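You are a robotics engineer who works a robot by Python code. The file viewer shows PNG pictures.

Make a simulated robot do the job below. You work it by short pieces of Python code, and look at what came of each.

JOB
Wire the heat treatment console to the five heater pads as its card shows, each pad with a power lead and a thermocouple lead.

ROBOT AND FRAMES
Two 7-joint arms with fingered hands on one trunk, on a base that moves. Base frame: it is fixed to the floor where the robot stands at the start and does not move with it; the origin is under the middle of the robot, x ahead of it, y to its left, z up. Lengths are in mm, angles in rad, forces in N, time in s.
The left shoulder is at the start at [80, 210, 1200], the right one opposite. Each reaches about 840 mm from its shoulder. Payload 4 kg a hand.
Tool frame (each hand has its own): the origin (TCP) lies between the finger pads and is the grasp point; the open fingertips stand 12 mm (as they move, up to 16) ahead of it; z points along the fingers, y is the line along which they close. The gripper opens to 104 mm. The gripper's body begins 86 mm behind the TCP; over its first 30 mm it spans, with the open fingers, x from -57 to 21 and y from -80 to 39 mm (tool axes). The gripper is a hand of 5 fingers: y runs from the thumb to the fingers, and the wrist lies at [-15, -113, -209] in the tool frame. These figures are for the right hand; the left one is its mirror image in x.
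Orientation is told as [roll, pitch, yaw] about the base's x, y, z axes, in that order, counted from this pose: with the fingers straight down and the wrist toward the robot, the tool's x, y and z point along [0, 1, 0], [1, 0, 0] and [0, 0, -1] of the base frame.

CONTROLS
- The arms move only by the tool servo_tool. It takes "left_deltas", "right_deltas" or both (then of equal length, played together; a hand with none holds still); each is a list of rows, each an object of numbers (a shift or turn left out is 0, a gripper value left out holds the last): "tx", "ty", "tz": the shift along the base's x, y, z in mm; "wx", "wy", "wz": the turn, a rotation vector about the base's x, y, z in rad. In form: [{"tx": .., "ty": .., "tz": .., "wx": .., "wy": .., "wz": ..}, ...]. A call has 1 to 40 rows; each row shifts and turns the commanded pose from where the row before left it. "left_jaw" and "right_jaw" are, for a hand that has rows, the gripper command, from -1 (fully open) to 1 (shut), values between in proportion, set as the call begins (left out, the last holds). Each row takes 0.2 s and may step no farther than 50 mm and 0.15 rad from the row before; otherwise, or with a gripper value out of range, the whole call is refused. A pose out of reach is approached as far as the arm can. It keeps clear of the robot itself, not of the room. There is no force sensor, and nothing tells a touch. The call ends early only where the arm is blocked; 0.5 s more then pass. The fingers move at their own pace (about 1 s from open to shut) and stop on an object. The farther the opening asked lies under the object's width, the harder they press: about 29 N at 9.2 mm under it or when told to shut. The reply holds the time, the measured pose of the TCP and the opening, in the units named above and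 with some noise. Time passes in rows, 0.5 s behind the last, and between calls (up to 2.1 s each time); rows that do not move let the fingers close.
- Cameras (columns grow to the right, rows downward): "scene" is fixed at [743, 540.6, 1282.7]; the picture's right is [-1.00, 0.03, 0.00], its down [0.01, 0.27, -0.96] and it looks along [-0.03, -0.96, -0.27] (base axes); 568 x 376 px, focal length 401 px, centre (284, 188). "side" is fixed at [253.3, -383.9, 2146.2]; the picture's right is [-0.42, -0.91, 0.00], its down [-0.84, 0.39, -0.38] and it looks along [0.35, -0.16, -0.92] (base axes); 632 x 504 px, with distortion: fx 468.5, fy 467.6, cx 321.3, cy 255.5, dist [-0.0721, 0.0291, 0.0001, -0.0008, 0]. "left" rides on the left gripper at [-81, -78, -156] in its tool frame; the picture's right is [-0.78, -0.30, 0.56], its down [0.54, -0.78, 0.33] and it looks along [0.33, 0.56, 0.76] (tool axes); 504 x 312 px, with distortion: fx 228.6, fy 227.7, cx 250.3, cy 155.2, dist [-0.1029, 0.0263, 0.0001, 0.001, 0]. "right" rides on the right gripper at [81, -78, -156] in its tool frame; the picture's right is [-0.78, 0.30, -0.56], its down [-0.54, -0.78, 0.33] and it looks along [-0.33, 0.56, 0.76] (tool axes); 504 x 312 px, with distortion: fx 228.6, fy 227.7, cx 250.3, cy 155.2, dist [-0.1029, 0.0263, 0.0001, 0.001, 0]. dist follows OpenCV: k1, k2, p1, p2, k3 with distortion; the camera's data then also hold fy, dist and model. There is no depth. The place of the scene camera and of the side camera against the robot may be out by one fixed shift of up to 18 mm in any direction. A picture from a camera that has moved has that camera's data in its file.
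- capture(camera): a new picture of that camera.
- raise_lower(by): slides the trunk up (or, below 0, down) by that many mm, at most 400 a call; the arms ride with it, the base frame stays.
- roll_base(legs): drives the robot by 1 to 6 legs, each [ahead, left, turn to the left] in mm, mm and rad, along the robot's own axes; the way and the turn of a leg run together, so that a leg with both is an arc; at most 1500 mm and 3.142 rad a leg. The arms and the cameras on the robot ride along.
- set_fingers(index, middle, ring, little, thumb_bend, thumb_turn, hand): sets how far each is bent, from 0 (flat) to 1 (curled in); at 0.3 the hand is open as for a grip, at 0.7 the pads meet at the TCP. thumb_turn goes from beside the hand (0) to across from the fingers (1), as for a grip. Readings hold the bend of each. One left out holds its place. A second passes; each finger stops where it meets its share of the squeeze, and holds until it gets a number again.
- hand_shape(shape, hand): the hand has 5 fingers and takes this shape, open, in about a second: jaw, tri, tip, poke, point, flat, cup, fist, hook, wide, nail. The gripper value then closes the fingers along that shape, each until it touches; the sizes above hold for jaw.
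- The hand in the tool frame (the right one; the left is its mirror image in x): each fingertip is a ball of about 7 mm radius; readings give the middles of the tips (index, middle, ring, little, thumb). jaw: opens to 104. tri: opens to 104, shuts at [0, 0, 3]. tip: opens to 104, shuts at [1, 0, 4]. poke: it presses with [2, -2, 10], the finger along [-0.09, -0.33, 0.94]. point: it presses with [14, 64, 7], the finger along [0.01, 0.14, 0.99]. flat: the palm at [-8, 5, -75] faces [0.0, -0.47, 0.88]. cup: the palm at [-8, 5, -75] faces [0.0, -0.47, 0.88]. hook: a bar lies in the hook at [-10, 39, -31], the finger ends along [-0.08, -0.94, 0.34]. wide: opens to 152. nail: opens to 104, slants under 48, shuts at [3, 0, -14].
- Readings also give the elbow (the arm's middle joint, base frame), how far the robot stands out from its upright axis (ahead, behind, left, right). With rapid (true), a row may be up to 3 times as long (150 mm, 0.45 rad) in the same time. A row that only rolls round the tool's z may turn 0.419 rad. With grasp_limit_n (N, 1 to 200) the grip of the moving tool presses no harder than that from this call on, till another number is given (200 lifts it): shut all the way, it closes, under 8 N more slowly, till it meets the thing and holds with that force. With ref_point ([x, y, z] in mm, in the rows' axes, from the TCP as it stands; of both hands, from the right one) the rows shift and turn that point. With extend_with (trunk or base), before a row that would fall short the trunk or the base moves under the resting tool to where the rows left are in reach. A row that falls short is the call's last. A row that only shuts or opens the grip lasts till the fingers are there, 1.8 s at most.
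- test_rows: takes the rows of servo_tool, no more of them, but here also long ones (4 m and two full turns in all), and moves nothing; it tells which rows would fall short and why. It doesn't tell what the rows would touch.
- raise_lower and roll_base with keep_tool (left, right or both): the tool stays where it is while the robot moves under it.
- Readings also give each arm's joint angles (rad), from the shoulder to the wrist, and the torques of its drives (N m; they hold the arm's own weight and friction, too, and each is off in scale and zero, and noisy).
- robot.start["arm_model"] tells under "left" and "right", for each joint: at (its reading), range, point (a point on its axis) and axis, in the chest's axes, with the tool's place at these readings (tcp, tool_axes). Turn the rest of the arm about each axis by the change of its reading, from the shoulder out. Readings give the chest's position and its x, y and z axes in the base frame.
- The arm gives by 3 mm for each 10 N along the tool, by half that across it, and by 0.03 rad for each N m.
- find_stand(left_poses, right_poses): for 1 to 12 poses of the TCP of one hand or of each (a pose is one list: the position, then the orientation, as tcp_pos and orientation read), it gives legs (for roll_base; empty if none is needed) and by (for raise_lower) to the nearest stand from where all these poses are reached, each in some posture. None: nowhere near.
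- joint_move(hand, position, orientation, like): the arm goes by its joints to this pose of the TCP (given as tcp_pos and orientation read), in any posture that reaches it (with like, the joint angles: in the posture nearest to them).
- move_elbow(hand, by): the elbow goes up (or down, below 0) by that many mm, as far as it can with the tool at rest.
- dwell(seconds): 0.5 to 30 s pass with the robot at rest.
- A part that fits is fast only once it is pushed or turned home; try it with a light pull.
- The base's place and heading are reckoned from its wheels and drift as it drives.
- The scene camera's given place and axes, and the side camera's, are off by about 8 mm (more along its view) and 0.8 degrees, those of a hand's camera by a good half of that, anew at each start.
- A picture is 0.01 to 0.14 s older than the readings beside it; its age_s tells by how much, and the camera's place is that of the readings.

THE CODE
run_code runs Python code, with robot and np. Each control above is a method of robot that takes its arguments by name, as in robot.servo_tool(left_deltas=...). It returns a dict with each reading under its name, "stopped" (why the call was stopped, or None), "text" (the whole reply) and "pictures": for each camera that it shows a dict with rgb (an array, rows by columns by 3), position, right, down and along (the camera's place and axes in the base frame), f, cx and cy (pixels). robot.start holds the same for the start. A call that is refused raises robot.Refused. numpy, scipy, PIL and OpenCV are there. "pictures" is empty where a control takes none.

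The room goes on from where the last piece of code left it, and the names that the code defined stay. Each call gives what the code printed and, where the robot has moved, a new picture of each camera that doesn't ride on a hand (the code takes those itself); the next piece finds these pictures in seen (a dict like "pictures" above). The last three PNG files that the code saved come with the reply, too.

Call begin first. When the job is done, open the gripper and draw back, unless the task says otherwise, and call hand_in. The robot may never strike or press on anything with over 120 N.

Request:
begin()

```text
The code runs in /workdir/runs/start0.
clock: 0.0
left_tcp_pos: [535.6, -79.0, 1140.6]
left_orientation: [0.001, 0.0, 0.0]
left_gripper_width: 103.6
left_shape: jaw
left_bend: [0.3, 0.3, 0.3, 0.3, 0.3, 0.97]
left_fingertips: [[-5.6, 57.5, 2.8], [11.5, 59.1, 4.2], [27.8, 59.4, -0.7], [42.6, 57.1, -18.9], [0.6, -58.8, 2.4]]
left_joint angles: [-0.374, 1.346, -0.496, 1.267, 0.129, -2.014, 0.723]
left_joint torques: [-0.16, 15.46, 3.39, 3.4, -0.47, 0.85, 0.05]
left_elbow: [351.2, 114.1, 1116.5]
right_tcp_pos: [231.2, -662.4, 1009.6]
right_orientation: [0.002, 0.003, -0.001]
right_gripper_width: 103.6
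right_shape: jaw
right_bend: [0.3, 0.3, 0.3, 0.3, 0.3, 0.97]
right_fingertips: [[5.9, 58.0, 2.9], [-11.1, 59.2, 4.1], [-27.9, 59.2, 0.7], [-42.8, 56.6, -18.9], [-0.1, -59.4, 2.0]]
right_joint angles: [1.644, 1.018, -0.26, 1.227, 0.956, -1.943, -0.993]
right_joint torques: [-0.17, 14.26, 1.93, 4.48, 0.72, 0.33, -0.04]
right_elbow: [57.0, -454.2, 1027.7]
trunk travel left (down, up): [-575.0, 265.0]
robot x, y, heading: [-2.2, -0.7, -0.003]
stands out: [611.0, 270.0, 291.0, 727.0]
chest position: [3.0, -3.1, 1198.9]
chest axes: [[1.0, 0.0, -0.002], [0.0, 1.0, 0.0021], [0.002, -0.0021, 1.0]]
at 0 s; pictures: scene, side
```

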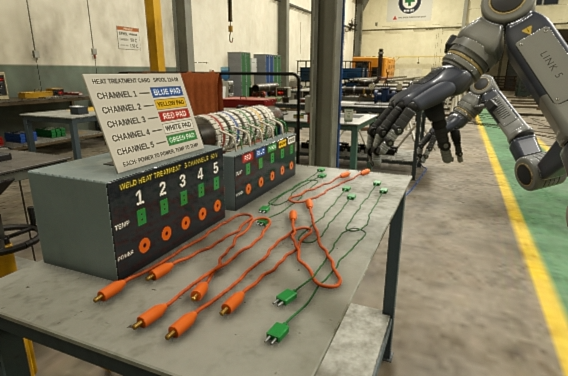

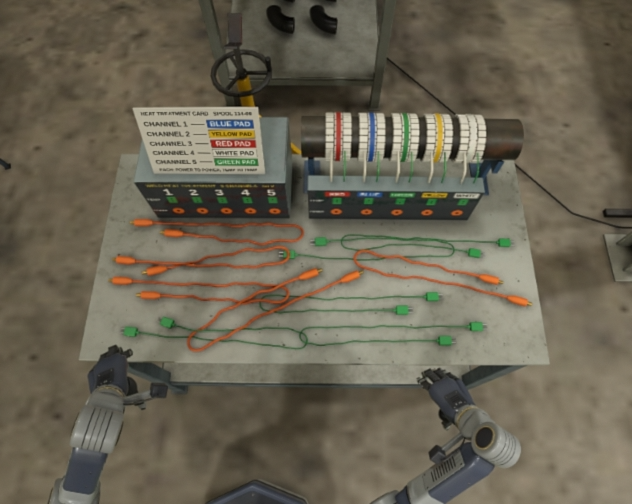

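```python
import numpy as np, cv2, json
from PIL import Image
print(robot.start.keys())
for k,v in robot.start.items():
    if k not in ('pictures','text'): print(k, v)
for c,p in robot.start['pictures'].items():
    print(c,{k:v for k,v in p.items() if k!='rgb'})
def save(name, rgb, s=1, box=None):
    im=Image.fromarray(np.asarray(rgb).astype(np.uint8))
    if box: im=im.crop(box)
    if s!=1: im=im.resize((int(im.width*s),int(im.height*s)),Image.BICUBIC)
    im.save(name)
P0=robot.start['pictures']
save('a.png',P0['side']['rgb'],3,(70,90,570,400))
save('b.png',P0['scene']['rgb'],3,(0,50,450,376))
```

```text
dict_keys(['stopped', 'text', 'clock', 'left_tcp_pos', 'left_orientation', 'left_gripper_width', 'left_shape', 'left_bend', 'left_fingertips', 'left_joint angles', 'left_joint torques', 'left_elbow', 'right_tcp_pos', 'right_orientation', 'right_gripper_width', 'right_shape', 'right_bend', 'right_fingertips', 'right_joint angles', 'right_joint torques', 'right_elbow', 'trunk travel left (down, up)', 'robot x, y, heading', 'stands out', 'chest position', 'chest axes', 'pictures', 'arm_model'])
stopped None
clock 0.0
left_tcp_pos [535.6, -79.0, 1140.6]
left_orientation [0.001, 0.0, 0.0]
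left_gripper_width 103.6
left_shape jaw
left_bend [0.3, 0.3, 0.3, 0.3, 0.3, 0.97]
left_fingertips [[-5.6, 57.5, 2.8], [11.5, 59.1, 4.2], [27.8, 59.4, -0.7], [42.6, 57.1, -18.9], [0.6, -58.8, 2.4]]
left_joint angles [-0.374, 1.346, -0.496, 1.267, 0.129, -2.014, 0.723]
left_joint torques [-0.16, 15.46, 3.39, 3.4, -0.47, 0.85, 0.05]
left_elbow [351.2, 114.1, 1116.5]
right_tcp_pos [231.2, -662.4, 1009.6]
right_orientation [0.002, 0.003, -0.001]
right_gripper_width 103.6
right_shape jaw
right_bend [0.3, 0.3, 0.3, 0.3, 0.3, 0.97]
right_fingertips [[5.9, 58.0, 2.9], [-11.1, 59.2, 4.1], [-27.9, 59.2, 0.7], [-42.8, 56.6, -18.9], [-0.1, -59.4, 2.0]]
right_joint angles [1.644, 1.018, -0.26, 1.227, 0.956, -1.943, -0.993]
right_joint torques [-0.17, 14.26, 1.93, 4.48, 0.72, 0.33, -0.04]
right_elbow [57.0, -454.2, 1027.7]
trunk travel left (down, up) [-575.0, 265.0]
robot x, y, heading [-2.2, -0.7, -0.003]
stands out [611.0, 270.0, 291.0, 727.0]
chest position [3.0, -3.1, 1198.9]
chest axes [[1.0, 0.0, -0.002], [0.0, 1.0, 0.0021], [0.002, -0.0021, 1.0]]
arm_model {'left': {'at': [-0.37315, 1.34635, -0.49532, 1.26624, 0.12968, -2.01411, 0.72239], 'range': [[-1.8675, 1.8675], [-1.15192, 2.16421], [-2.56563, 2.56563], [0.03491, 2.56563], [-2.86234, 2.86234], [-2.00713, 2.00713], [-3.00197, 3.00197]], 'point': [[77.5, 212.7, 69.8], [77.6, 212.6, -0.2], [159.3, 180.5, -20.0], [349.9, 116.0, -83.4], [359.5, 62.6, -1.7], [416.5, -58.8, 152.0], [458.8, -59.0, 96.3]], 'axis': [[-0.002, 0.0021, 1.0], [-0.3645, -0.9312, 0.0012], [-0.9083, 0.3558, 0.22], [-0.4183, -0.7817, -0.4626], [-0.2794, 0.5953, -0.7533], [-0.5266, -0.7511, -0.3982], [-0.6054, 0.0025, 0.7959]], 'slides': [False, False, False, False, False, False, False], 'tcp': [530.9, -74.5, -56.7], 'tool_axes': [[0.0005, 1.0, -0.0027], [1.0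, -0.0005, 0.0045], [0.0045, -0.0027, -1.0]]}, 'right': {'at': [1.64375, 1.0177, -0.2604, 1.22766, 0.95714, -1.94342, -0.99362], 'range': [[-1.8675, 1.8675], [-1.15192, 2.16421], [-2.56563, 2.56563], [0.03491, 2.56563], [-2.86234, 2.86234], [-2.00713, 2.00713], [-3.00197, 3.00197]], 'point': [[77.5, -207.3, 70.7], [77.6, -207.4, 0.7], [72.1, -283.9, -46.4], [55.0, -451.9, -172.9], [75.3, -514.2, -99.9], [113.1, -673.0, 22.4], [155.4, -673.2, -33.4]], 'axis': [[0.002, -0.0021, -1.0], [-0.9973, 0.0728, -0.0021], [-0.0609, -0.8498, -0.5237], [-0.974, -0.0641, 0.2173], [0.185, -0.7786, 0.5996], [-0.6678, -0.5473, -0.5046], [0.6042, -0.0026, -0.7968]], 'slides': [False, False, False, False, False, False, False], 'tcp': [227.2, -658.7, -186.5], 'tool_axes': [[0.0, 1.0, -0.0032], [1.0, 0.0, 0.003], [0.003, -0.0032, -1.0]]}}
scene {'position': array([ 743. ,  540.6, 1282.7]), 'right': array([-0.9995,  0.0319,  0.    ]), 'down': array([ 0.0087,  0.2719, -0.9623]), 'along': array([-0.0307, -0.9618, -0.272 ]), 'f': 400.7, 'cx': 284.0, 'cy': 188.0, 'age_s': 0.034}
right {'position': array([ 153.7, -582. , 1165.6]), 'right': array([ 0.2968, -0.7757,  0.557 ]), 'down': array([-0.7772, -0.5352, -0.3311]), 'along': array([ 0.5549, -0.3346, -0.7616]), 'f': 228.6, 'cx': 250.3, 'cy': 155.2, 'fy': 227.7, 'dist': array([-1.029e-01,  2.630e-02,  1.000e-04,  1.000e-03,  0.000e+00]), 'model': 'radial', 'age_s': 0.035}
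left {'position': array([ 456.9, -160.3, 1296. ]), 'right': array([-0.297 , -0.7741, -0.559 ]), 'down': array([-0.7755,  0.5372, -0.3318]), 'along': array([ 0.5571,  0.3349, -0.7598]), 'f': 228.6, 'cx': 250.3, 'cy': 155.2, 'fy': 227.7, 'dist': array([-1.029e-01,  2.630e-02,  1.000e-04,  1.000e-03,  0.000e+00]), 'model': 'radial', 'age_s': 0.033}
side {'position': array([ 253.3, -383.9, 2146.2]), 'right': array([-0.4169, -0.909 ,  0.    ]), 'down': array([-0.8397,  0.3851, -0.3829]), 'along': array([ 0.3481, -0.1596, -0.9238]), 'f': 468.5, 'cx': 321.3, 'cy': 255.5, 'fy': 467.6, 'dist': array([-0.0721,  0.0291,  0.0001, -0.0008,  0.    ]), 'model': 'radial', 'age_s': 0.031}
at 0 s; pictures: a.png, b.png
```

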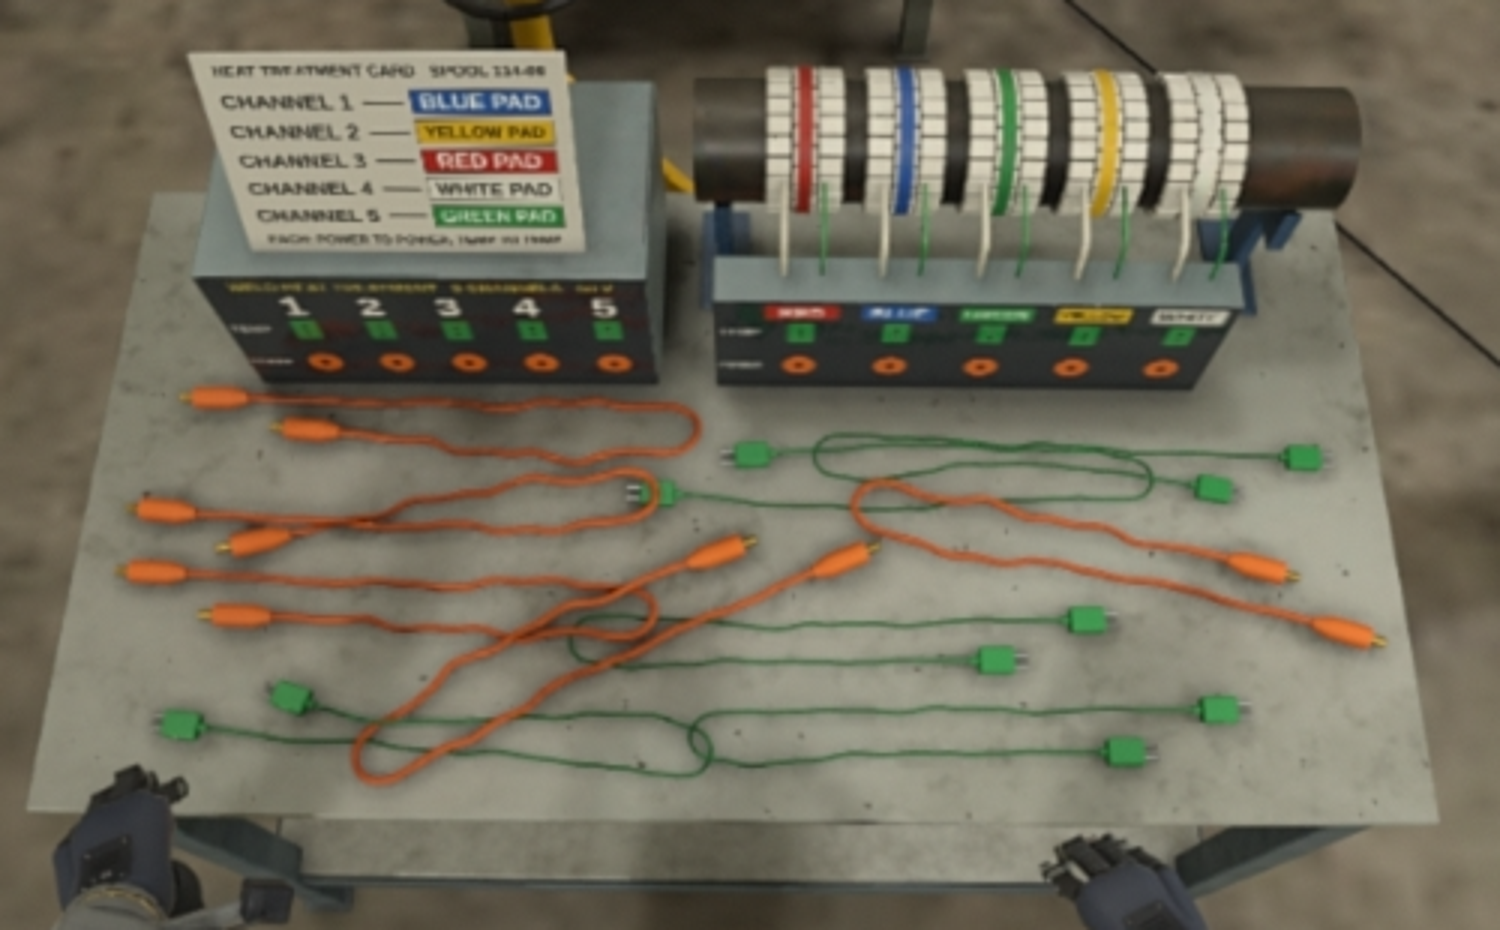

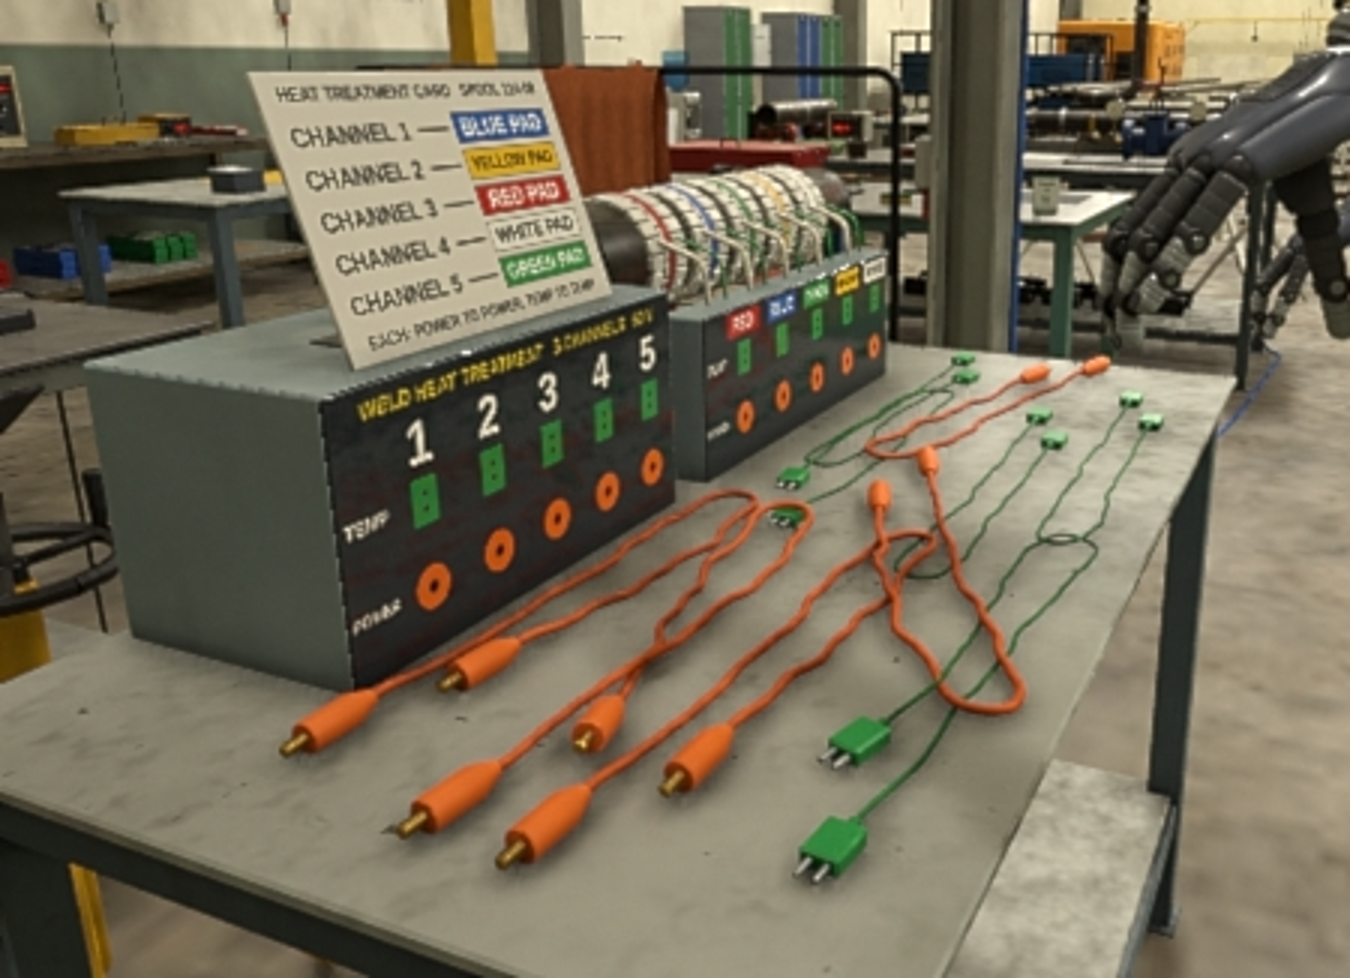

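```python
import time
def Kd(p):
    K=np.array([[p['f'],0,p['cx']],[0,p.get('fy',p['f']),p['cy']],[0,0,1.]])
    return K,np.array(p.get('dist',np.zeros(5)),float)
def camR(p):
    R=np.array([p['right'],p['down'],p['along']],float).T
    u,s,vt=np.linalg.svd(R); return u@vt
def ray(p,uv):
    K,d=Kd(p)
    n=cv2.undistortPointsIter(np.array([[uv]],float),K,d,None,None,(cv2.TERM_CRITERIA_COUNT|cv2.TERM_CRITERIA_EPS,50,1e-9))[0,0]
    v=camR(p)@np.array([n[0],n[1],1.]); return np.array(p['position'],float),v/np.linalg.norm(v)
def proj(p,X):
    K,d=Kd(p); X=np.atleast_2d(np.array(X,float))
    Xc=(X-np.array(p['position']))@camR(p)
    uv,_=cv2.projectPoints(Xc,np.zeros(3),np.zeros(3),K,d); return uv[:,0,:]
def tri(obs):
    A=np.zeros((3,3));b=np.zeros(3);rs=[]
    for p,uv in obs:
        o,v=ray(p,uv);M=np.eye(3)-np.outer(v,v);A+=M;b+=M@o;rs.append((o,M))
    X=np.linalg.solve(A,b);return X,[round(float(np.linalg.norm(M@(X-o))),1) for o,M in rs]
def onz(p,uv,z):
    o,v=ray(p,uv);return o+v*(z-o[2])/v[2]
np.set_printoptions(precision=1,suppress=True,linewidth=160)
sd=lambda x,y:(70+(x+.5)/3-.5,90+(y+.5)/3-.5)
sc=lambda x,y:((x+.5)/3-.5,50+(y+.5)/3-.5)
prs={'P1':((325,362),(433,585)),'P2':((397,362),(499,549)),'P3':((469,362),(556,518)),'P4':((541,363),(607,491)),'P5':((614,363),(652,467)),
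'T1':((306,329),(425,501)),'T5':((607,330),(649,400)),'PR':((799,365),(745,416)),'PB':((889,366),(783,396)),'PW':((1161,369),(874,346)),'TR':((801,333),(744,357)),'TW':((1179,336),(874,297)),
'cornerFR':((1438,822),(1234,378)),'conBL':((265,380),(352,688)),'conTL':((196,276),(321,402)),'conTR':((645,279),(668,294)),'g1':((180,724),(833,842)),'g2':((291,696),(860,740)),'o1':((215,398),(335,718)),'o2':((1345,632),(1096,365))}
for k,(a,b) in prs.items(): print(k,*tri([(P0['side'],sd(*a)),(P0['scene'],sc(*b))]))
save('a.png',P0['left']['rgb'],2.5)
save('b.png',P0['right']['rgb'],2.5)
```

```text
P1 [1020.2 -270.2  928.5] [0.3, 0.3]
P2 [ 989.2 -335.1  929.6] [0.1, 0.1]
P3 [ 958.6 -399.6  930.6] [0.1, 0.1]
P4 [ 927.3 -463.3  931.5] [0.2, 0.2]
P5 [ 896.6 -528.   932.2] [0.6, 0.6]
T1 [1020.3 -270.6  992.9] [0.3, 0.3]
T5 [ 896.7 -527.6  997. ] [1.0, 1.0]
PR [ 818.7 -690.4  934.6] [0.2, 0.2]
PB [ 780.5 -769.2  935.4] [0.6, 0.6]
PW [  666.2 -1008.3   939.1] [0.4, 0.4]
TR [ 818.2 -690.2  998.9] [0.3, 0.3]
TW [  666.6 -1008.   1004.6] [0.4, 0.4]
cornerFR [  179.2 -1027.1   887.8] [3.8, 3.8]
conBL [1057.2 -203.2  882.3] [1.8, 1.8]
conTL [1055.8 -205.5 1082.7] [1.0, 1.0]
conTR [ 879.5 -565.8 1088. ] [0.5, 0.5]
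g1 [739.7 -25.3 883.4] [4.2, 4.2]
g2 [ 721.7 -128.   884.1] [4.7, 4.7]
o1 [1051.  -152.3  890. ] [0.9, 0.9]
o2 [  365.1 -1040.5   904.3] [3.4, 3.4]
at 0 s; pictures: a.png, b.png
```

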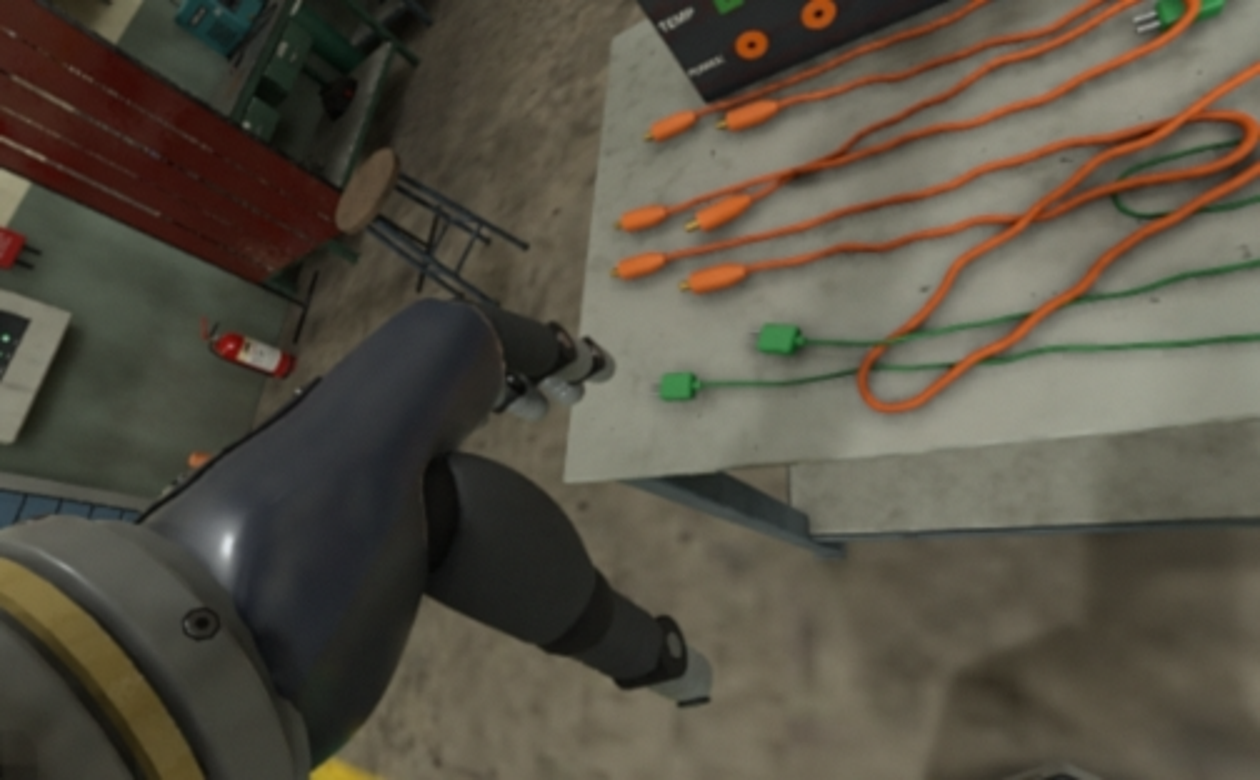

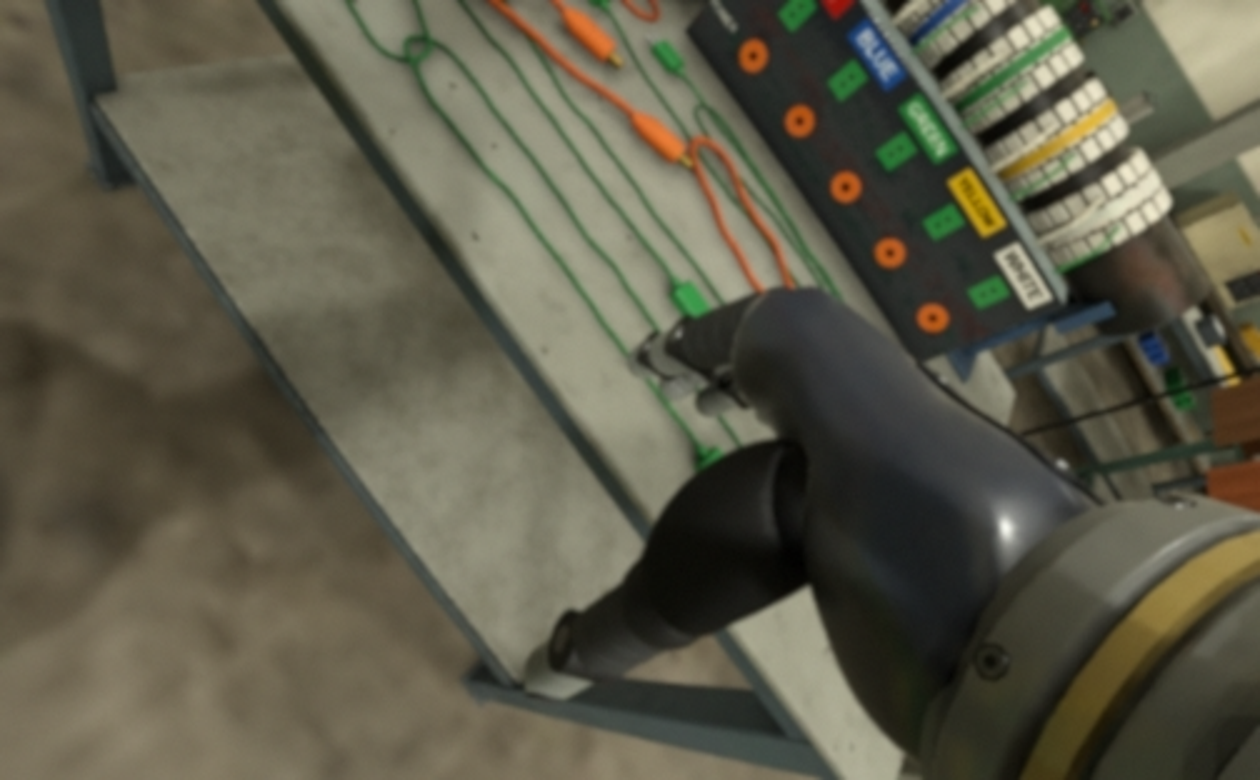

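```python
from scipy.spatial.transform import Rotation as Rot
from scipy.optimize import least_squares
import pickle
R0=np.array([[0,1,0],[1,0,0],[0,0,-1.]]).T
def o2R(o): return Rot.from_euler('xyz',o).as_matrix()@R0
def R2o(R): return Rot.from_matrix(R@R0.T).as_euler('xyz')
def rv(v): return Rot.from_rotvec(np.array(v,float)).as_matrix()
def lg(R): return Rot.from_matrix(R).as_rotvec()
def Rz(a): return rv([0,0,a])
def Ry(a): return rv([0,a,0])
def Rx(a): return rv([a,0,0])
def unit(v): v=np.array(v,float); return v/np.linalg.norm(v)
AM=robot.start['arm_model']
def fk(h,q,full=False):
    m=AM[h];R=np.eye(3);t=np.zeros(3);pts=[];axs=[]
    for i in range(7):
        p=np.array(m['point'][i]);a=unit(m['axis'][i])
        pts.append(R@p+t);axs.append(R@a)
        Ri=rv(a*(q[i]-m['at'][i]));t=R@(p-Ri@p)+t;R=R@Ri
    X=R@np.array(m['tcp'])+t;Rt=R@np.array(m['tool_axes']).T
    return (X,Rt,np.array(pts),np.array(axs)) if full else (X,Rt)
for h in('left','right'):
    X,R,p,a=fk(h,np.zeros(7),True);print(h,X,'\n',np.round(R,2),'\n',p,'\n',np.round(a,2).tolist())
for i in range(4):
    r=robot.capture(camera='left')
    print({k:v for k,v in r.items() if k in('clock','left_tcp_pos','left_orientation','robot x, y, heading','chest position','left_joint angles','left_joint torques')}, r['pictures']['left']['position'],r['pictures']['left']['along'].tolist())
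print(r.keys()); print(r['text'])
hd=-0.4472
nn=np.array([np.cos(hd),np.sin(hd),0]);ll=np.array([-np.sin(hd),np.cos(hd),0])
for k,(a,b) in prs.items():
    X,_=tri([(P0['side'],sd(*a)),(P0['scene'],sc(*b))]);print(k,np.array([X@nn,X@ll,X[2]]))
```

```text
left [  44.   195.7 -835.7] 
 [[-0.   0.8 -0.6]
 [ 1.  -0.  -0. ]
 [-0.  -0.6 -0.8]] 
 [[  77.5  212.7   69.8]
 [  77.6  212.6   -0.2]
 [  77.8  212.3  -90.2]
 [  58.2  211.8 -300.2]
 [  78.3  211.7 -396.2]
 [  78.8  211.3 -600.2]
 [  78.9  211.1 -670.1]] 
 [[-0.0, 0.0, 1.0], [0.0, -1.0, 0.0], [-0.0, 0.0, 1.0], [0.0, -1.0, 0.0], [-0.0, 0.0, 1.0], [0.0, -1.0, 0.0], [-0.0, 0.0, 1.0]]
right [  44.  -194.3 -834.8] 
 [[-0.   0.8 -0.6]
 [ 1.  -0.  -0. ]
 [-0.  -0.6 -0.8]] 
 [[  77.5 -207.3   70.7]
 [  77.6 -207.5    0.7]
 [  77.8 -207.7  -89.3]
 [  58.2 -208.1 -299.4]
 [  78.4 -208.4 -395.4]
 [  78.8 -208.8 -599.3]
 [  78.9 -208.9 -669.4]] 
 [[0.0, -0.0, -1.0], [0.0, -1.0, 0.0], [0.0, -0.0, -1.0], [0.0, -1.0, 0.0], [0.0, -0.0, -1.0], [0.0, -1.0, 0.0], [0.0, -0.0, -1.0]]
{} [ 456.9 -160.3 1296. ] [0.5571, 0.3349, -0.7598]
{} [ 456.9 -160.3 1296. ] [0.5571, 0.3349, -0.7598]
{} [ 456.9 -160.3 1296. ] [0.5571, 0.3349, -0.7598]
{} [ 456.9 -160.3 1296. ] [0.5571, 0.3349, -0.7598]
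dict_keys(['stopped', 'text', 'taken', 'pictures'])
taken
P1 [1036.7  197.6  928.5]
P2 [1036.8  125.6  929.6]
P3 [1037.2   54.2  930.6]
P4 [1036.4  -16.8  931.5]
P5 [1036.7  -88.4  932.2]
T1 [1037.   197.3  992.9]
T5 [1036.7  -88.   997. ]
PR [1036.7 -268.5  934.6]
PB [1036.4 -356.   935.4]
PW [1036.7 -621.1  939.1]
TR [1036.2 -268.5  998.9]
TW [1036.9 -620.6 1004.6]
cornerFR [ 605.7 -848.6  887.8]
conBL [1041.1  274.   882.3]
conTL [1040.9  271.3 1082.7]
conTR [1037.7 -129.8 1088. ]
g1 [677.9 297.1 883.4]
g2 [706.1 196.7 884.1]
o1 [1013.5  317.1  890. ]
o2 [ 779.2 -780.3  904.3]
at 0 s; pictures: none, as the robot has not moved
```

```python
S=dict(robot.start)
LOG=[]
def upd(r):
    global S
    if 'left_tcp_pos' in r or 'right_tcp_pos' in r:
        S.update({k:v for k,v in r.items() if k!='pictures'})
    if r.get('stopped'): print('STOPPED:',r['stopped'])
    return r
r=upd(robot.raise_lower(by=120)); print(r['text'])
r=upd(robot.roll_base(legs=[[0,0,-0.444],[200,-150,0]])); print(r['text'])
```

```text
clock: 2.1
left_tcp_pos: [534.4, -79.1, 1260.1]
left_orientation: [0.003, 0.0, 0.0]
left_gripper_width: 103.6
left_shape: jaw
left_bend: [0.3, 0.3, 0.3, 0.3, 0.3, 0.97]
left_fingertips: [[-5.6, 57.5, 2.8], [11.5, 59.1, 4.2], [27.8, 59.4, -0.7], [42.6, 57.1, -18.9], [0.6, -58.8, 2.4]]
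left_joint angles: [-0.375, 1.351, -0.494, 1.264, 0.129, -2.018, 0.721]
left_joint torques: [-0.51, 15.83, 3.59, 3.08, -0.4, 0.75, 0.03]
left_elbow: [354.4, 113.0, 1235.4]
right_tcp_pos: [231.8, -663.2, 1128.3]
right_orientation: [0.002, 0.003, -0.001]
right_gripper_width: 103.6
right_shape: jaw
right_bend: [0.3, 0.3, 0.3, 0.3, 0.3, 0.97]
right_fingertips: [[5.9, 58.0, 2.9], [-11.1, 59.2, 4.1], [-27.9, 59.2, 0.7], [-42.8, 56.6, -18.9], [-0.1, -59.4, 2.0]]
right_joint angles: [1.644, 1.021, -0.264, 1.227, 0.96, -1.944, -0.991]
right_joint torques: [0.04, 14.52, 1.74, 4.33, 0.79, 0.22, -0.05]
right_elbow: [58.3, -457.5, 1147.2]
trunk travel left (down, up): [-695.0, 145.0]
robot x, y, heading: [-2.2, -0.7, -0.003]
stands out: [611.0, 270.0, 291.0, 727.0]
chest position: [1.9, -3.6, 1318.3]
chest axes: [[1.0, 0.0, -0.0021], [0.0, 1.0, 0.0022], [0.0021, -0.0022, 1.0]]
clock: 5.8
left_tcp_pos: [563.8, -524.7, 1260.5]
left_orientation: [0.005, 0.0, -0.446]
left_gripper_width: 103.9
left_shape: jaw
left_bend: [0.3, 0.3, 0.3, 0.3, 0.3, 0.97]
left_fingertips: [[-5.6, 57.5, 2.8], [11.5, 59.1, 4.2], [27.8, 59.4, -0.7], [42.6, 57.1, -18.9], [0.6, -58.8, 2.4]]
left_joint angles: [-0.374, 1.351, -0.494, 1.265, 0.131, -2.019, 0.721]
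left_joint torques: [0.42, 14.85, 3.58, 3.56, -0.45, 0.75, 0.06]
left_elbow: [485.2, -272.4, 1237.7]
right_tcp_pos: [38.1, -920.9, 1128.3]
right_orientation: [0.003, 0.003, -0.445]
right_gripper_width: 103.6
right_shape: jaw
right_bend: [0.3, 0.3, 0.3, 0.3, 0.3, 0.97]
right_fingertips: [[5.9, 58.0, 2.9], [-11.1, 59.2, 4.1], [-27.9, 59.2, 0.7], [-42.8, 56.6, -18.9], [-0.1, -59.4, 2.0]]
right_joint angles: [1.644, 1.023, -0.262, 1.227, 0.96, -1.948, -0.99]
right_joint torques: [0.46, 13.9, 1.88, 4.81, 0.71, 0.24, 0.03]
right_elbow: [-29.6, -655.2, 1145.0]
trunk travel left (down, up): [-693.0, 147.0]
robot x, y, heading: [114.4, -219.5, -0.442]
stands out: [612.0, 270.0, 290.0, 728.0]
chest position: [115.5, -226.7, 1318.5]
chest axes: [[0.9025, -0.4308, -0.0025], [0.4308, 0.9025, 0.0027], [0.0011, -0.0035, 1.0]]
at 6 s; pictures: scene, side
```

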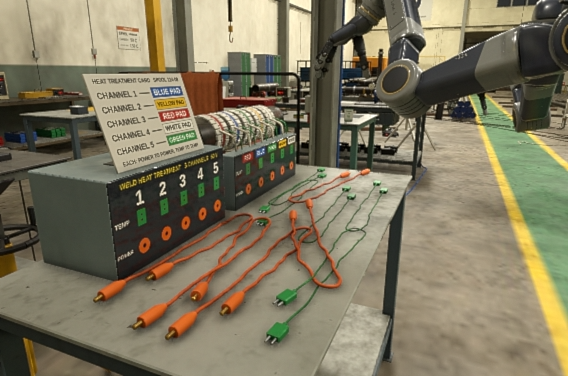

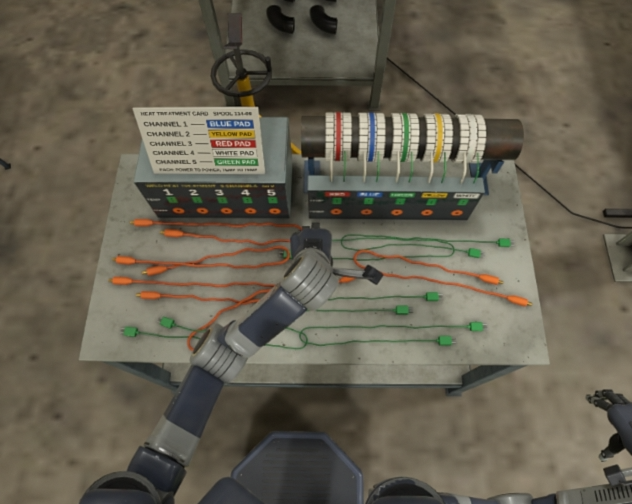

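```python
WR=Rz(hd); Wt=np.zeros(3)   # table frame -> base (odometry) frame
def t2b(X): return WR@np.array(X,float)+Wt
def b2t(X): return WR.T@(np.array(X,float)-Wt)
def pose(h): return b2t(S[h+'_tcp_pos']), WR.T@o2R(S[h+'_orientation'])
def chest(): return b2t(S['chest position']), WR.T@np.array(S['chest axes']).T
def jq(h): return np.array(S[h+'_joint angles'])
def chk():
    c,Rc=chest()
    for h in('left','right'):
        X,R=fk(h,jq(h));p,Rp=pose(h);print(h,p,c+Rc@X-p,np.round(lg(Rc@R@Rp.T),4).tolist())
chk()
for sh in('tip','tri','nail','jaw'):
    r=upd(robot.hand_shape(shape=sh,hand='right'));print(sh,r['right_gripper_width'],r['right_bend'],r['right_fingertips'])
    for j in(0,0.5,1):
        r=upd(robot.servo_tool(right_deltas=[{}],right_jaw=j));print('  ',j,r['right_gripper_width'],r['right_bend'],r['right_fingertips'],r['right_tcp_pos'],r['right_orientation'],list(r['pictures']))
```

```text
left [ 735.3 -229.3 1260.5] [-2.9  1.7  1.5] [-0.0043, -0.0004, -0.0]
right [ 432.6 -813.9 1128.3] [-2.6  2.   3.3] [-0.0023, -0.0014, 0.0012]
tip 103.1 [0.31, 0.92, 0.92, 0.92, 0.3, 0.97] [[1.1, 58.0, 3.1], [-9.6, -1.9, -45.8], [-25.5, -7.9, -49.5], [-37.0, -8.6, -56.1], [-0.1, -59.4, 2.0]]
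   0 51.5 [0.5, 0.93, 0.95, 0.96, 0.5, 1.0] [[-0.1, 32.3, 4.6], [-9.6, -2.7, -47.1], [-24.8, -6.7, -55.2], [-35.4, -7.9, -62.0], [0.0, -33.1, 3.0]] [37.7, -918.8, 1130.7] [0.003, 0.001, -0.445] []
   0.5 26.0 [0.59, 0.93, 0.95, 0.96, 0.6, 1.0] [[-0.4, 19.7, 4.7], [-9.6, -2.7, -47.1], [-24.8, -6.7, -55.2], [-35.4, -7.9, -62.0], [-0.1, -20.8, 3.8]] [37.7, -918.8, 1130.6] [0.003, 0.001, -0.445] []
   1 0.0 [0.7, 0.94, 0.96, 0.97, 0.7, 1.0] [[2.4, 2.0, 4.1], [-8.9, -3.0, -48.9], [-25.3, -6.6, -56.3], [-35.9, -8.2, -63.9], [-2.1, -6.1, 3.4]] [37.7, -918.8, 1130.6] [0.003, 0.001, -0.445] []
tri 97.9 [0.31, 0.33, 0.96, 0.98, 0.32, 0.97] [[7.7, 55.5, 4.6], [-9.4, 55.3, 4.8], [-25.8, -7.9, -56.6], [-36.1, -7.5, -65.2], [0.4, -54.8, 3.6]]
   0 51.3 [0.5, 0.5, 0.95, 0.96, 0.5, 1.0] [[7.8, 33.2, 5.0], [-9.8, 32.9, 2.8], [-25.1, -7.1, -55.7], [-35.9, -7.7, -63.0], [0.6, -33.2, 2.8]] [37.7, -918.8, 1130.6] [0.003, 0.001, -0.445] []
   0.5 24.8 [0.61, 0.61, 0.95, 0.96, 0.61, 1.0] [[9.2, 18.7, 3.2], [-9.0, 18.8, 3.8], [-25.2, -7.1, -56.3], [-35.9, -7.7, -63.0], [-0.1, -19.3, 3.3]] [37.7, -918.8, 1130.6] [0.003, 0.001, -0.445] []
   1 0.1 [0.71, 0.71, 0.96, 0.97, 0.7, 1.0] [[8.3, 3.8, 3.6], [-8.0, 3.1, 2.8], [-25.2, -7.1, -56.3], [-36.4, -7.9, -63.3], [-0.6, -4.1, 2.4]] [37.7, -918.8, 1130.6] [0.003, 0.001, -0.445] []
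nail 93.9 [0.32, 0.92, 0.95, 0.97, 0.32, 0.98] [[1.3, 57.5, 3.0], [-8.8, -5.0, -45.0], [-25.2, -7.1, -56.3], [-36.4, -7.9, -63.3], [-1.5, -53.5, 4.2]]
   0 36.6 [0.66, 0.95, 0.97, 0.98, 0.4, 1.0] [[1.2, 24.0, -9.0], [-9.0, -4.6, -49.8], [-25.5, -6.9, -58.9], [-35.5, -7.9, -64.9], [-0.5, -24.6, -11.6]] [37.7, -918.8, 1130.6] [0.003, 0.001, -0.445] []
   0.5 27.4 [0.71, 0.93, 0.95, 0.96, 0.5, 1.0] [[2.2, 20.5, -14.0], [-8.7, -3.9, -46.6], [-24.9, -6.9, -54.7], [-37.6, -8.0, -61.4], [2.5, -22.5, -14.7]] [37.7, -918.8, 1130.6] [0.003, 0.001, -0.445] []
   1 0.0 [0.76, 0.93, 0.95, 0.96, 0.52, 1.0] [[4.2, 5.5, -12.7], [-8.7, -3.9, -46.6], [-24.9, -6.9, -54.7], [-37.6, -8.0, -61.4], [2.0, -7.0, -13.9]] [37.7, -918.8, 1130.6] [0.003, 0.001, -0.445] []
jaw 90.8 [0.33, 0.37, 0.37, 0.4, 0.35, 0.98] [[4.7, 56.0, 4.2], [-12.0, 50.7, 4.4], [-27.7, 49.3, 2.2], [-42.5, 48.5, -15.8], [0.8, -54.8, 2.2]]
   0 49.9 [0.51, 0.5, 0.5, 0.5, 0.51, 1.0] [[6.5, 31.0, 4.3], [-10.7, 33.3, 3.8], [-27.0, 33.9, 1.7], [-42.6, 35.7, -12.0], [-0.7, -32.5, 2.9]] [37.7, -918.8, 1130.6] [0.003, 0.001, -0.445] []
   0.5 23.8 [0.6, 0.6, 0.6, 0.6, 0.61, 1.0] [[6.4, 19.7, 4.3], [-10.9, 19.4, 4.5], [-27.7, 20.3, 0.3], [-41.6, 22.0, -12.4], [-0.2, -19.6, 3.1]] [37.7, -918.8, 1130.6] [0.003, 0.001, -0.445] []
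   1 0.0 [0.7, 0.71, 0.71, 0.71, 0.7, 1.0] [[5.8, 5.7, 4.3], [-10.9, 4.1, 2.7], [-27.7, 3.8, 0.8], [-43.0, 5.1, -13.2], [0.5, -2.2, 2.0]] [37.7, -918.8, 1130.6] [0.003, 0.001, -0.445] []
at 29 s; pictures: scene, side
```

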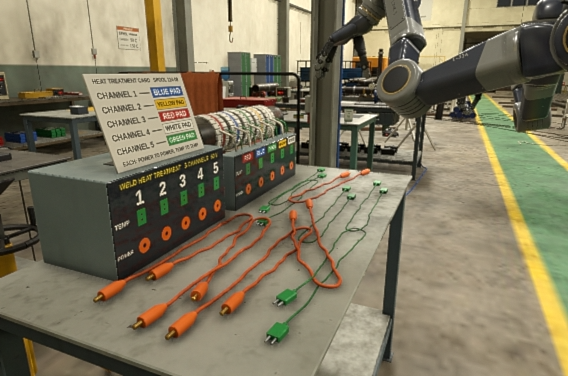

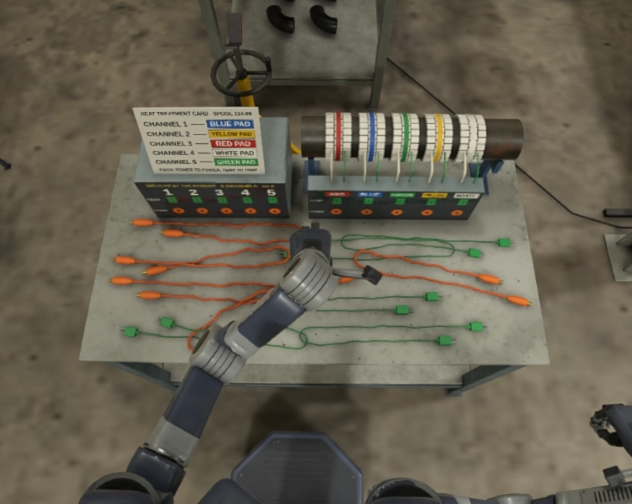

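```python
SG={'left':1,'right':-1}
RT0=np.array([[0,.7959,-.6054],[1,0,0],[0,-.6054,-.7959]]); 
u_,s_,v_=np.linalg.svd(RT0);RT0=u_@v_
SH={'left':np.array([77.6,212.6,0]),'right':np.array([77.6,-207.4,0.7])}
WT={'left':np.array([15.5,-114.5,-208.6]),'right':np.array([-14.6,-114.5,-208.6])}
QR=np.array(AM['left']['range'])
def rz_(a): c,s=np.cos(a),np.sin(a);return np.array([[c,-s,0],[s,c,0],[0,0,1.]])
def ry_(a): c,s=np.cos(a),np.sin(a);return np.array([[c,0,s],[0,1,0],[-s,0,c]])
def wrap(a): return (a+np.pi)%(2*np.pi)-np.pi
def zyz(M):
    b=np.arccos(np.clip(M[2,2],-1,1));a=np.arctan2(M[1,2],M[0,2]);c=np.arctan2(M[2,1],-M[2,0])
    return [(a,b,c),(wrap(a+np.pi),-b,wrap(c+np.pi))]
E1=np.array([-20,0,-300.]);E2=np.array([20,0,-300.])
def fk2(h,q):
    s=SG[h];R3=rz_(s*q[0])@ry_(-q[1])@rz_(s*q[2]);R4=R3@ry_(-q[3]);R7=R4@rz_(s*q[4])@ry_(-q[5])@rz_(s*q[6])
    el=SH[h]+R3@E1;w=el+R4@E2;Rt=R7@RT0;return w-Rt@WT[h],Rt,el,w
def ik_all(h,X,R,ch=None,nsw=48):
    c,Rc=ch if ch is not None else chest()
    Xc=Rc.T@(np.array(X)-c);Rt=Rc.T@R;s=SG[h]
    w=Xc+Rt@WT[h];d=w-SH[h];D=np.linalg.norm(d);L=np.linalg.norm(E1)
    if D>2*L-1: return []
    q4=2*np.arccos(D/(2*L))-2*np.arctan2(20,300)
    v=E1+ry_(-q4)@E2
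    Rb=Rot.align_vectors([d/D],[v/np.linalg.norm(v)])[0].as_matrix()
    out=[]
    for ph in np.arange(nsw)*2*np.pi/nsw:
        R3=rv(d/D*ph)@Rb;R4=R3@ry_(-q4);M=R4.T@Rt@RT0.T
        el=c+Rc@(SH[h]+R3@E1)
        for a,b,cc in zyz(R3):
            for e,f,g in zyz(M):
                q=np.array([s*a,-b,s*cc,q4,s*e,-f,s*g]);m=np.min(np.minimum(q-QR[:,0],QR[:,1]-q))
                if m>0: out.append((m,q,el,c+Rc@w))
    return out
for h in('left','right'):
    X,R,el,w=fk2(h,jq(h));X1,R1=fk(h,jq(h));print(X-X1,lg(R@R1.T).round(4).tolist())
    sols=ik_all(h,*pose(h));b=min(sols,key=lambda s:np.abs(s[1]-jq(h)).sum()) if sols else None;print(len(sols),b and np.round(b[1],2).tolist(),jq(h).tolist())
print(chest()[0])
# table-frame map from the side camera
ZT=880
p=P0['side']
pts={'tblFL':(28,809),'tblFR':(1438,822),'tblBL':(154,193),'tblBR':(1332,200)}
for k,v in pts.items(): print(k,b2t(onz(p,sd(*v),885)))
for k,(a,b) in {'cardTL':((189,53),(248,73)),'cardTR':((565,51),(540,70)),'cardBL':((252,251),(353,368)),'cardBR':((585,251),(611,296)),'padTL':((713,301),(706,319)),'padTR':((1245,307),(888,256)),'padBL':((717,384),(707,478))}.items():
    X,e=tri([(P0['side'],sd(*a)),(P0['scene'],sc(*b))]);print(k,b2t(X),e)
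```

```text
[-0.  -0.3 -1.2] [0.0021, 0.0064, 0.0]
51 [-0.38, 1.36, -0.5, 1.24, 0.14, -2.0, 0.73] [-0.374, 1.351, -0.494, 1.264, 0.131, -2.018, 0.721]
[-0.4  0.1 -1.2] [0.0022, 0.0065, -0.0001]
33 [1.64, 1.03, -0.26, 1.21, 0.96, -1.94, -0.99] [1.646, 1.021, -0.26, 1.232, 0.962, -1.951, -0.988]
[ 201.1 -152.4 1317.9]
tblFL [599.8 425.2 885. ]
tblFR [ 610.1 -849.9  885. ]
tblBL [1264.2  430.2  885. ]
tblBR [1277.3 -846.8  885. ]
cardTL [1124.6  220.6 1282.1] [2.9, 2.9]
cardTR [1122.9  -77.  1286.2] [1.4, 1.4]
cardBL [1062.5  221.7 1091.5] [1.7, 1.7]
cardBR [1062.8  -76.1 1093. ] [0.2, 0.2]
padTL [1034.6 -188.8 1054.7] [1.9, 1.9]
padTR [1039.  -668.3 1052.5] [2.4, 2.4]
padBL [1037.3 -187.6  890.2] [0.2, 0.2]
at 29 s; pictures: none, as the robot has not moved
```

```python
ZT=883.
BOX=[((600,-850,0),(1280,430,ZT)),((1037,-130,ZT),(1250,275,1088)),((1058,-80,1088),(1135,225,1190)),((1090,-80,1190),(1135,225,1290)),((1037,-670,ZT),(1110,-188,1055)),((1100,-760,ZT),(1280,-150,1150))]
def sdist(Pn,boxes=None):
    Pn=np.atleast_2d(Pn);out=[]
    for lo,hi in (boxes or BOX):
        lo=np.array(lo);hi=np.array(hi);q=np.maximum(lo-Pn,Pn-hi)
        out.append(np.linalg.norm(np.maximum(q,0),axis=1)+np.minimum(q.max(1),0))
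    return np.min(out,0)
def mir(h,v):
    v=np.array(v,float).copy()
    if h=='left': v[...,0]*=-1
    return v
HS=np.array([[-15,-114,-209,55],[-15,-72,-153,46],[-15,-52,-127,43],[-30,-20,-95,30],[-5,-20,-95,30],[-35,10,-70,24],[-15,15,-70,24],[2,15,-70,22],[0,-35,-65,22],[81,-78,-156,24],[88,-90,-171,26],[45,-75,-155,15],[-40,20,-35,14],[-25,20,-30,14]],float)
def hand_sph(h,X,R):
    return np.array(X)+mir(h,HS[:,:3])@R.T,HS[:,3]
def arm_sph(h,el,w,ch=None):
    c,Rc=ch if ch is not None else chest();sh=c+Rc@SH[h]
    t=np.linspace(0,1,6)[:,None]
    return np.vstack([sh+(el-sh)*t,el+(w-el)*t]),np.r_[[58]*6,[55,50,48,48,50,55]]
def clear_hand(h,X,R):
    Pn,r=hand_sph(h,X,R);return float(np.min(sdist(Pn)-r))
def body_clear(Pn,r,ch):
    c,Rc=ch;Q=(Pn-c)@Rc
    return float(np.min(sdist(Q,[((-150,-150,-1000),(130,150,120))])-r))
def best_ik(h,X,R,ch=None,near=None,wn=0.15,nsw=48):
    ch=ch if ch is not None else chest();best=None
    for m,q,el,w in ik_all(h,X,R,ch,nsw):
        Pn,r=arm_sph(h,el,w,ch);cl=float(np.min(sdist(Pn)-r));cb=body_clear(Pn[4:],r[4:],ch)
        sc_=min(m,0.5)+min(cl-60,0)/60+min(cb-20,0)/60
        if near is not None: sc_-=wn*np.linalg.norm(q-near)
        if best is None or sc_>best[0]: best=(sc_,q,m,cl,cb,el)
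    return best
def fmt(b): return None if b is None else 'q=%s m=%.2f cl=%.0f cb=%.0f el=%s'%(np.round(b[1],2).tolist(),b[2],b[3],b[4],b[5].round().tolist())
def rows_between(X0,Ra,X1,Rb,step=35,rot=0.11,nmin=1):
    dX=WR@(np.array(X1,float)-X0);dw=WR@lg(Rb@Ra.T)
    n=max(nmin,int(np.ceil(np.linalg.norm(dX)/step)),int(np.ceil(np.linalg.norm(dw)/rot)))
    return [dict(zip(('tx','ty','tz','wx','wy','wz'),map(float,np.r_[dX,dw]/n))) for i in range(n)]
def servo(h,rows,jaw=None,**kw):
    r=None
    for i in range(0,len(rows),40):
        a={h+'_deltas':rows[i:i+40]}
        if jaw is not None: a[h+'_jaw']=jaw
        r=upd(robot.servo_tool(**a,**kw))
        if r.get('stopped'): break
    return r
def go(h,X=None,R=None,jaw=None,step=35,rot=0.11,via=(),**kw):
    X0,Ra=pose(h);X=X0 if X is None else np.array(X,float);R=Ra if R is None else R;rows=[]
    for Xv,Rv in list(via)+[(X,R)]:
        rows+=rows_between(X0,Ra,Xv,Rv,step,rot);X0,Ra=np.array(Xv,float),Rv
    r=servo(h,rows,jaw,**kw);Xm,Rm=pose(h);e=np.linalg.norm(Xm-X);er=np.linalg.norm(lg(Rm@R.T))
    if e>3 or er>0.03: print('go',h,'off by',Xm-X,round(er,3))
    return r
def jmove(h,X,R,like=None):
    a=dict(hand=h,position=[float(v) for v in t2b(X)],orientation=[float(v) for v in R2o(WR@R)])
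    if like is not None: a['like']=[float(v) for v in like]
    r=upd(robot.joint_move(**a));Xm,Rm=pose(h)
    if np.linalg.norm(Xm-X)>5: print('jmove off',Xm-X)
    return r
PICS=[]
def cap(c,tag=''):
    p=dict(robot.capture(camera=c)['pictures'][c])
    if c in('left','right'):
        p['bpos']=np.array(p['position'],float);p['bR']=camR(p)
    p['position']=b2t(p['position'])
    for k in('right','down','along'): p[k]=WR.T@p[k]
    p['cam']=c;p['tag']=tag;p['id']=len(PICS);p['S']=dict(S);PICS.append(p);return p
RS=R0.copy()
def Rg(h,yaw,tilt,roll=0):
    # plug heading yaw (0 = toward panel), index side toward pin, tilt forward
    s=-SG[h]
    x=np.array([np.cos(tilt),0,np.sin(tilt)])*s;z=np.array([np.sin(tilt),0,-np.cos(tilt)]);y=np.cross(z,x)
    return Rz(yaw)@Rx(roll)@np.array([x,y,z]).T
for h,X in(('left',(700,330,1030)),('right',(700,-560,1030))):
    print(fmt(best_ik(h,X,RS,near=jq(h))))
r=upd(robot.roll_base(legs=[[70,0,0]]));print(S['robot x, y, heading'],chest()[0])
r=upd(robot.raise_lower(by=-60))
for h,X in(('left',(700,330,1030)),('right',(700,-560,1030))):
    print(fmt(best_ik(h,X,RS,near=jq(h))))
```

```text
q=[1.02, 0.71, -0.43, 1.43, 0.63, -1.5, -0.47] m=0.51 cl=247 cb=132 el=[364.0, 220.0, 1078.0]
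q=[1.13, 0.67, -0.73, 1.63, 0.65, -1.46, -0.22] m=0.54 cl=254 cb=130 el=[341.0, -522.0, 1072.0]
[176.9, -252.3, -0.44] [ 273.8 -153.  1317.8]
q=[1.39, 0.82, -0.73, 1.67, 0.9, -1.62, -0.31] m=0.39 cl=221 cb=171 el=[371.0, 268.0, 1043.0]
q=[1.47, 0.83, -0.98, 1.88, 0.91, -1.57, -0.05] m=0.39 cl=236 cb=172 el=[353.0, -575.0, 1048.0]
at 32 s; pictures: scene, side
```

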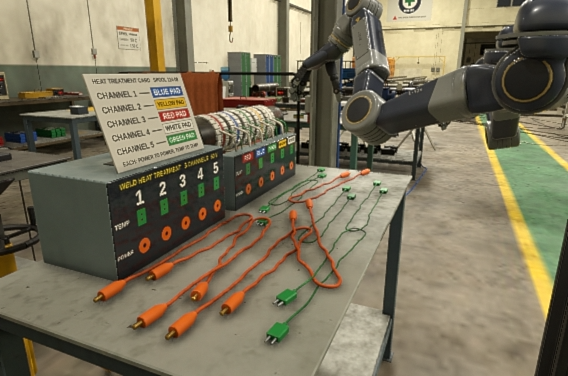

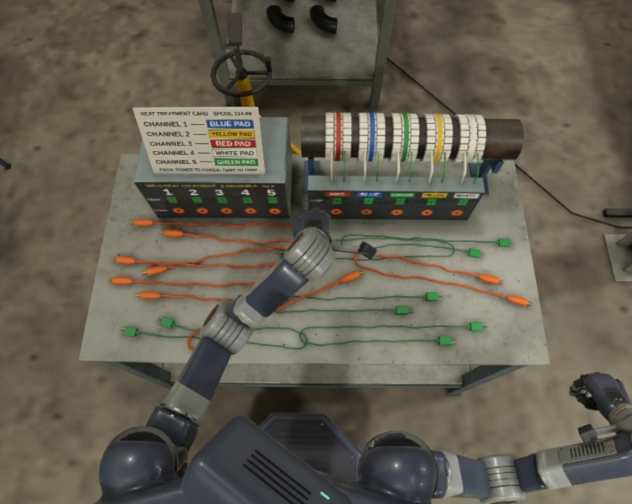

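```python
upd(robot.hand_shape(shape='tri',hand='left'));upd(robot.hand_shape(shape='tri',hand='right'))
go('left',(690,350,1050),RS,jaw=0.3)
go('left',(690,355,930),RS)
go('right',(600,-750,1050),RS,jaw=0.3)
go('right',(690,-740,930),RS)
print(pose('left')[0],pose('right')[0],jq('left').tolist(),jq('right').tolist(),chest()[0])
pl=cap('left');pr=cap('right')
save('a.png',pl['rgb'],3);save('b.png',pr['rgb'],3)
```

```text
go left off by [-0.4  1.9 -2.6] 0.003
[689.2 357.2 927.9] [ 688.6 -738.   930.3] [1.669, 0.806, -1.159, 1.536, 1.014, -1.244, -0.426] [1.29, 0.733, -0.403, 1.227, 0.764, -1.468, -0.824] [ 269.8 -151.2 1259.2]
at 43 s; pictures: scene, side, a.png, b.png
```

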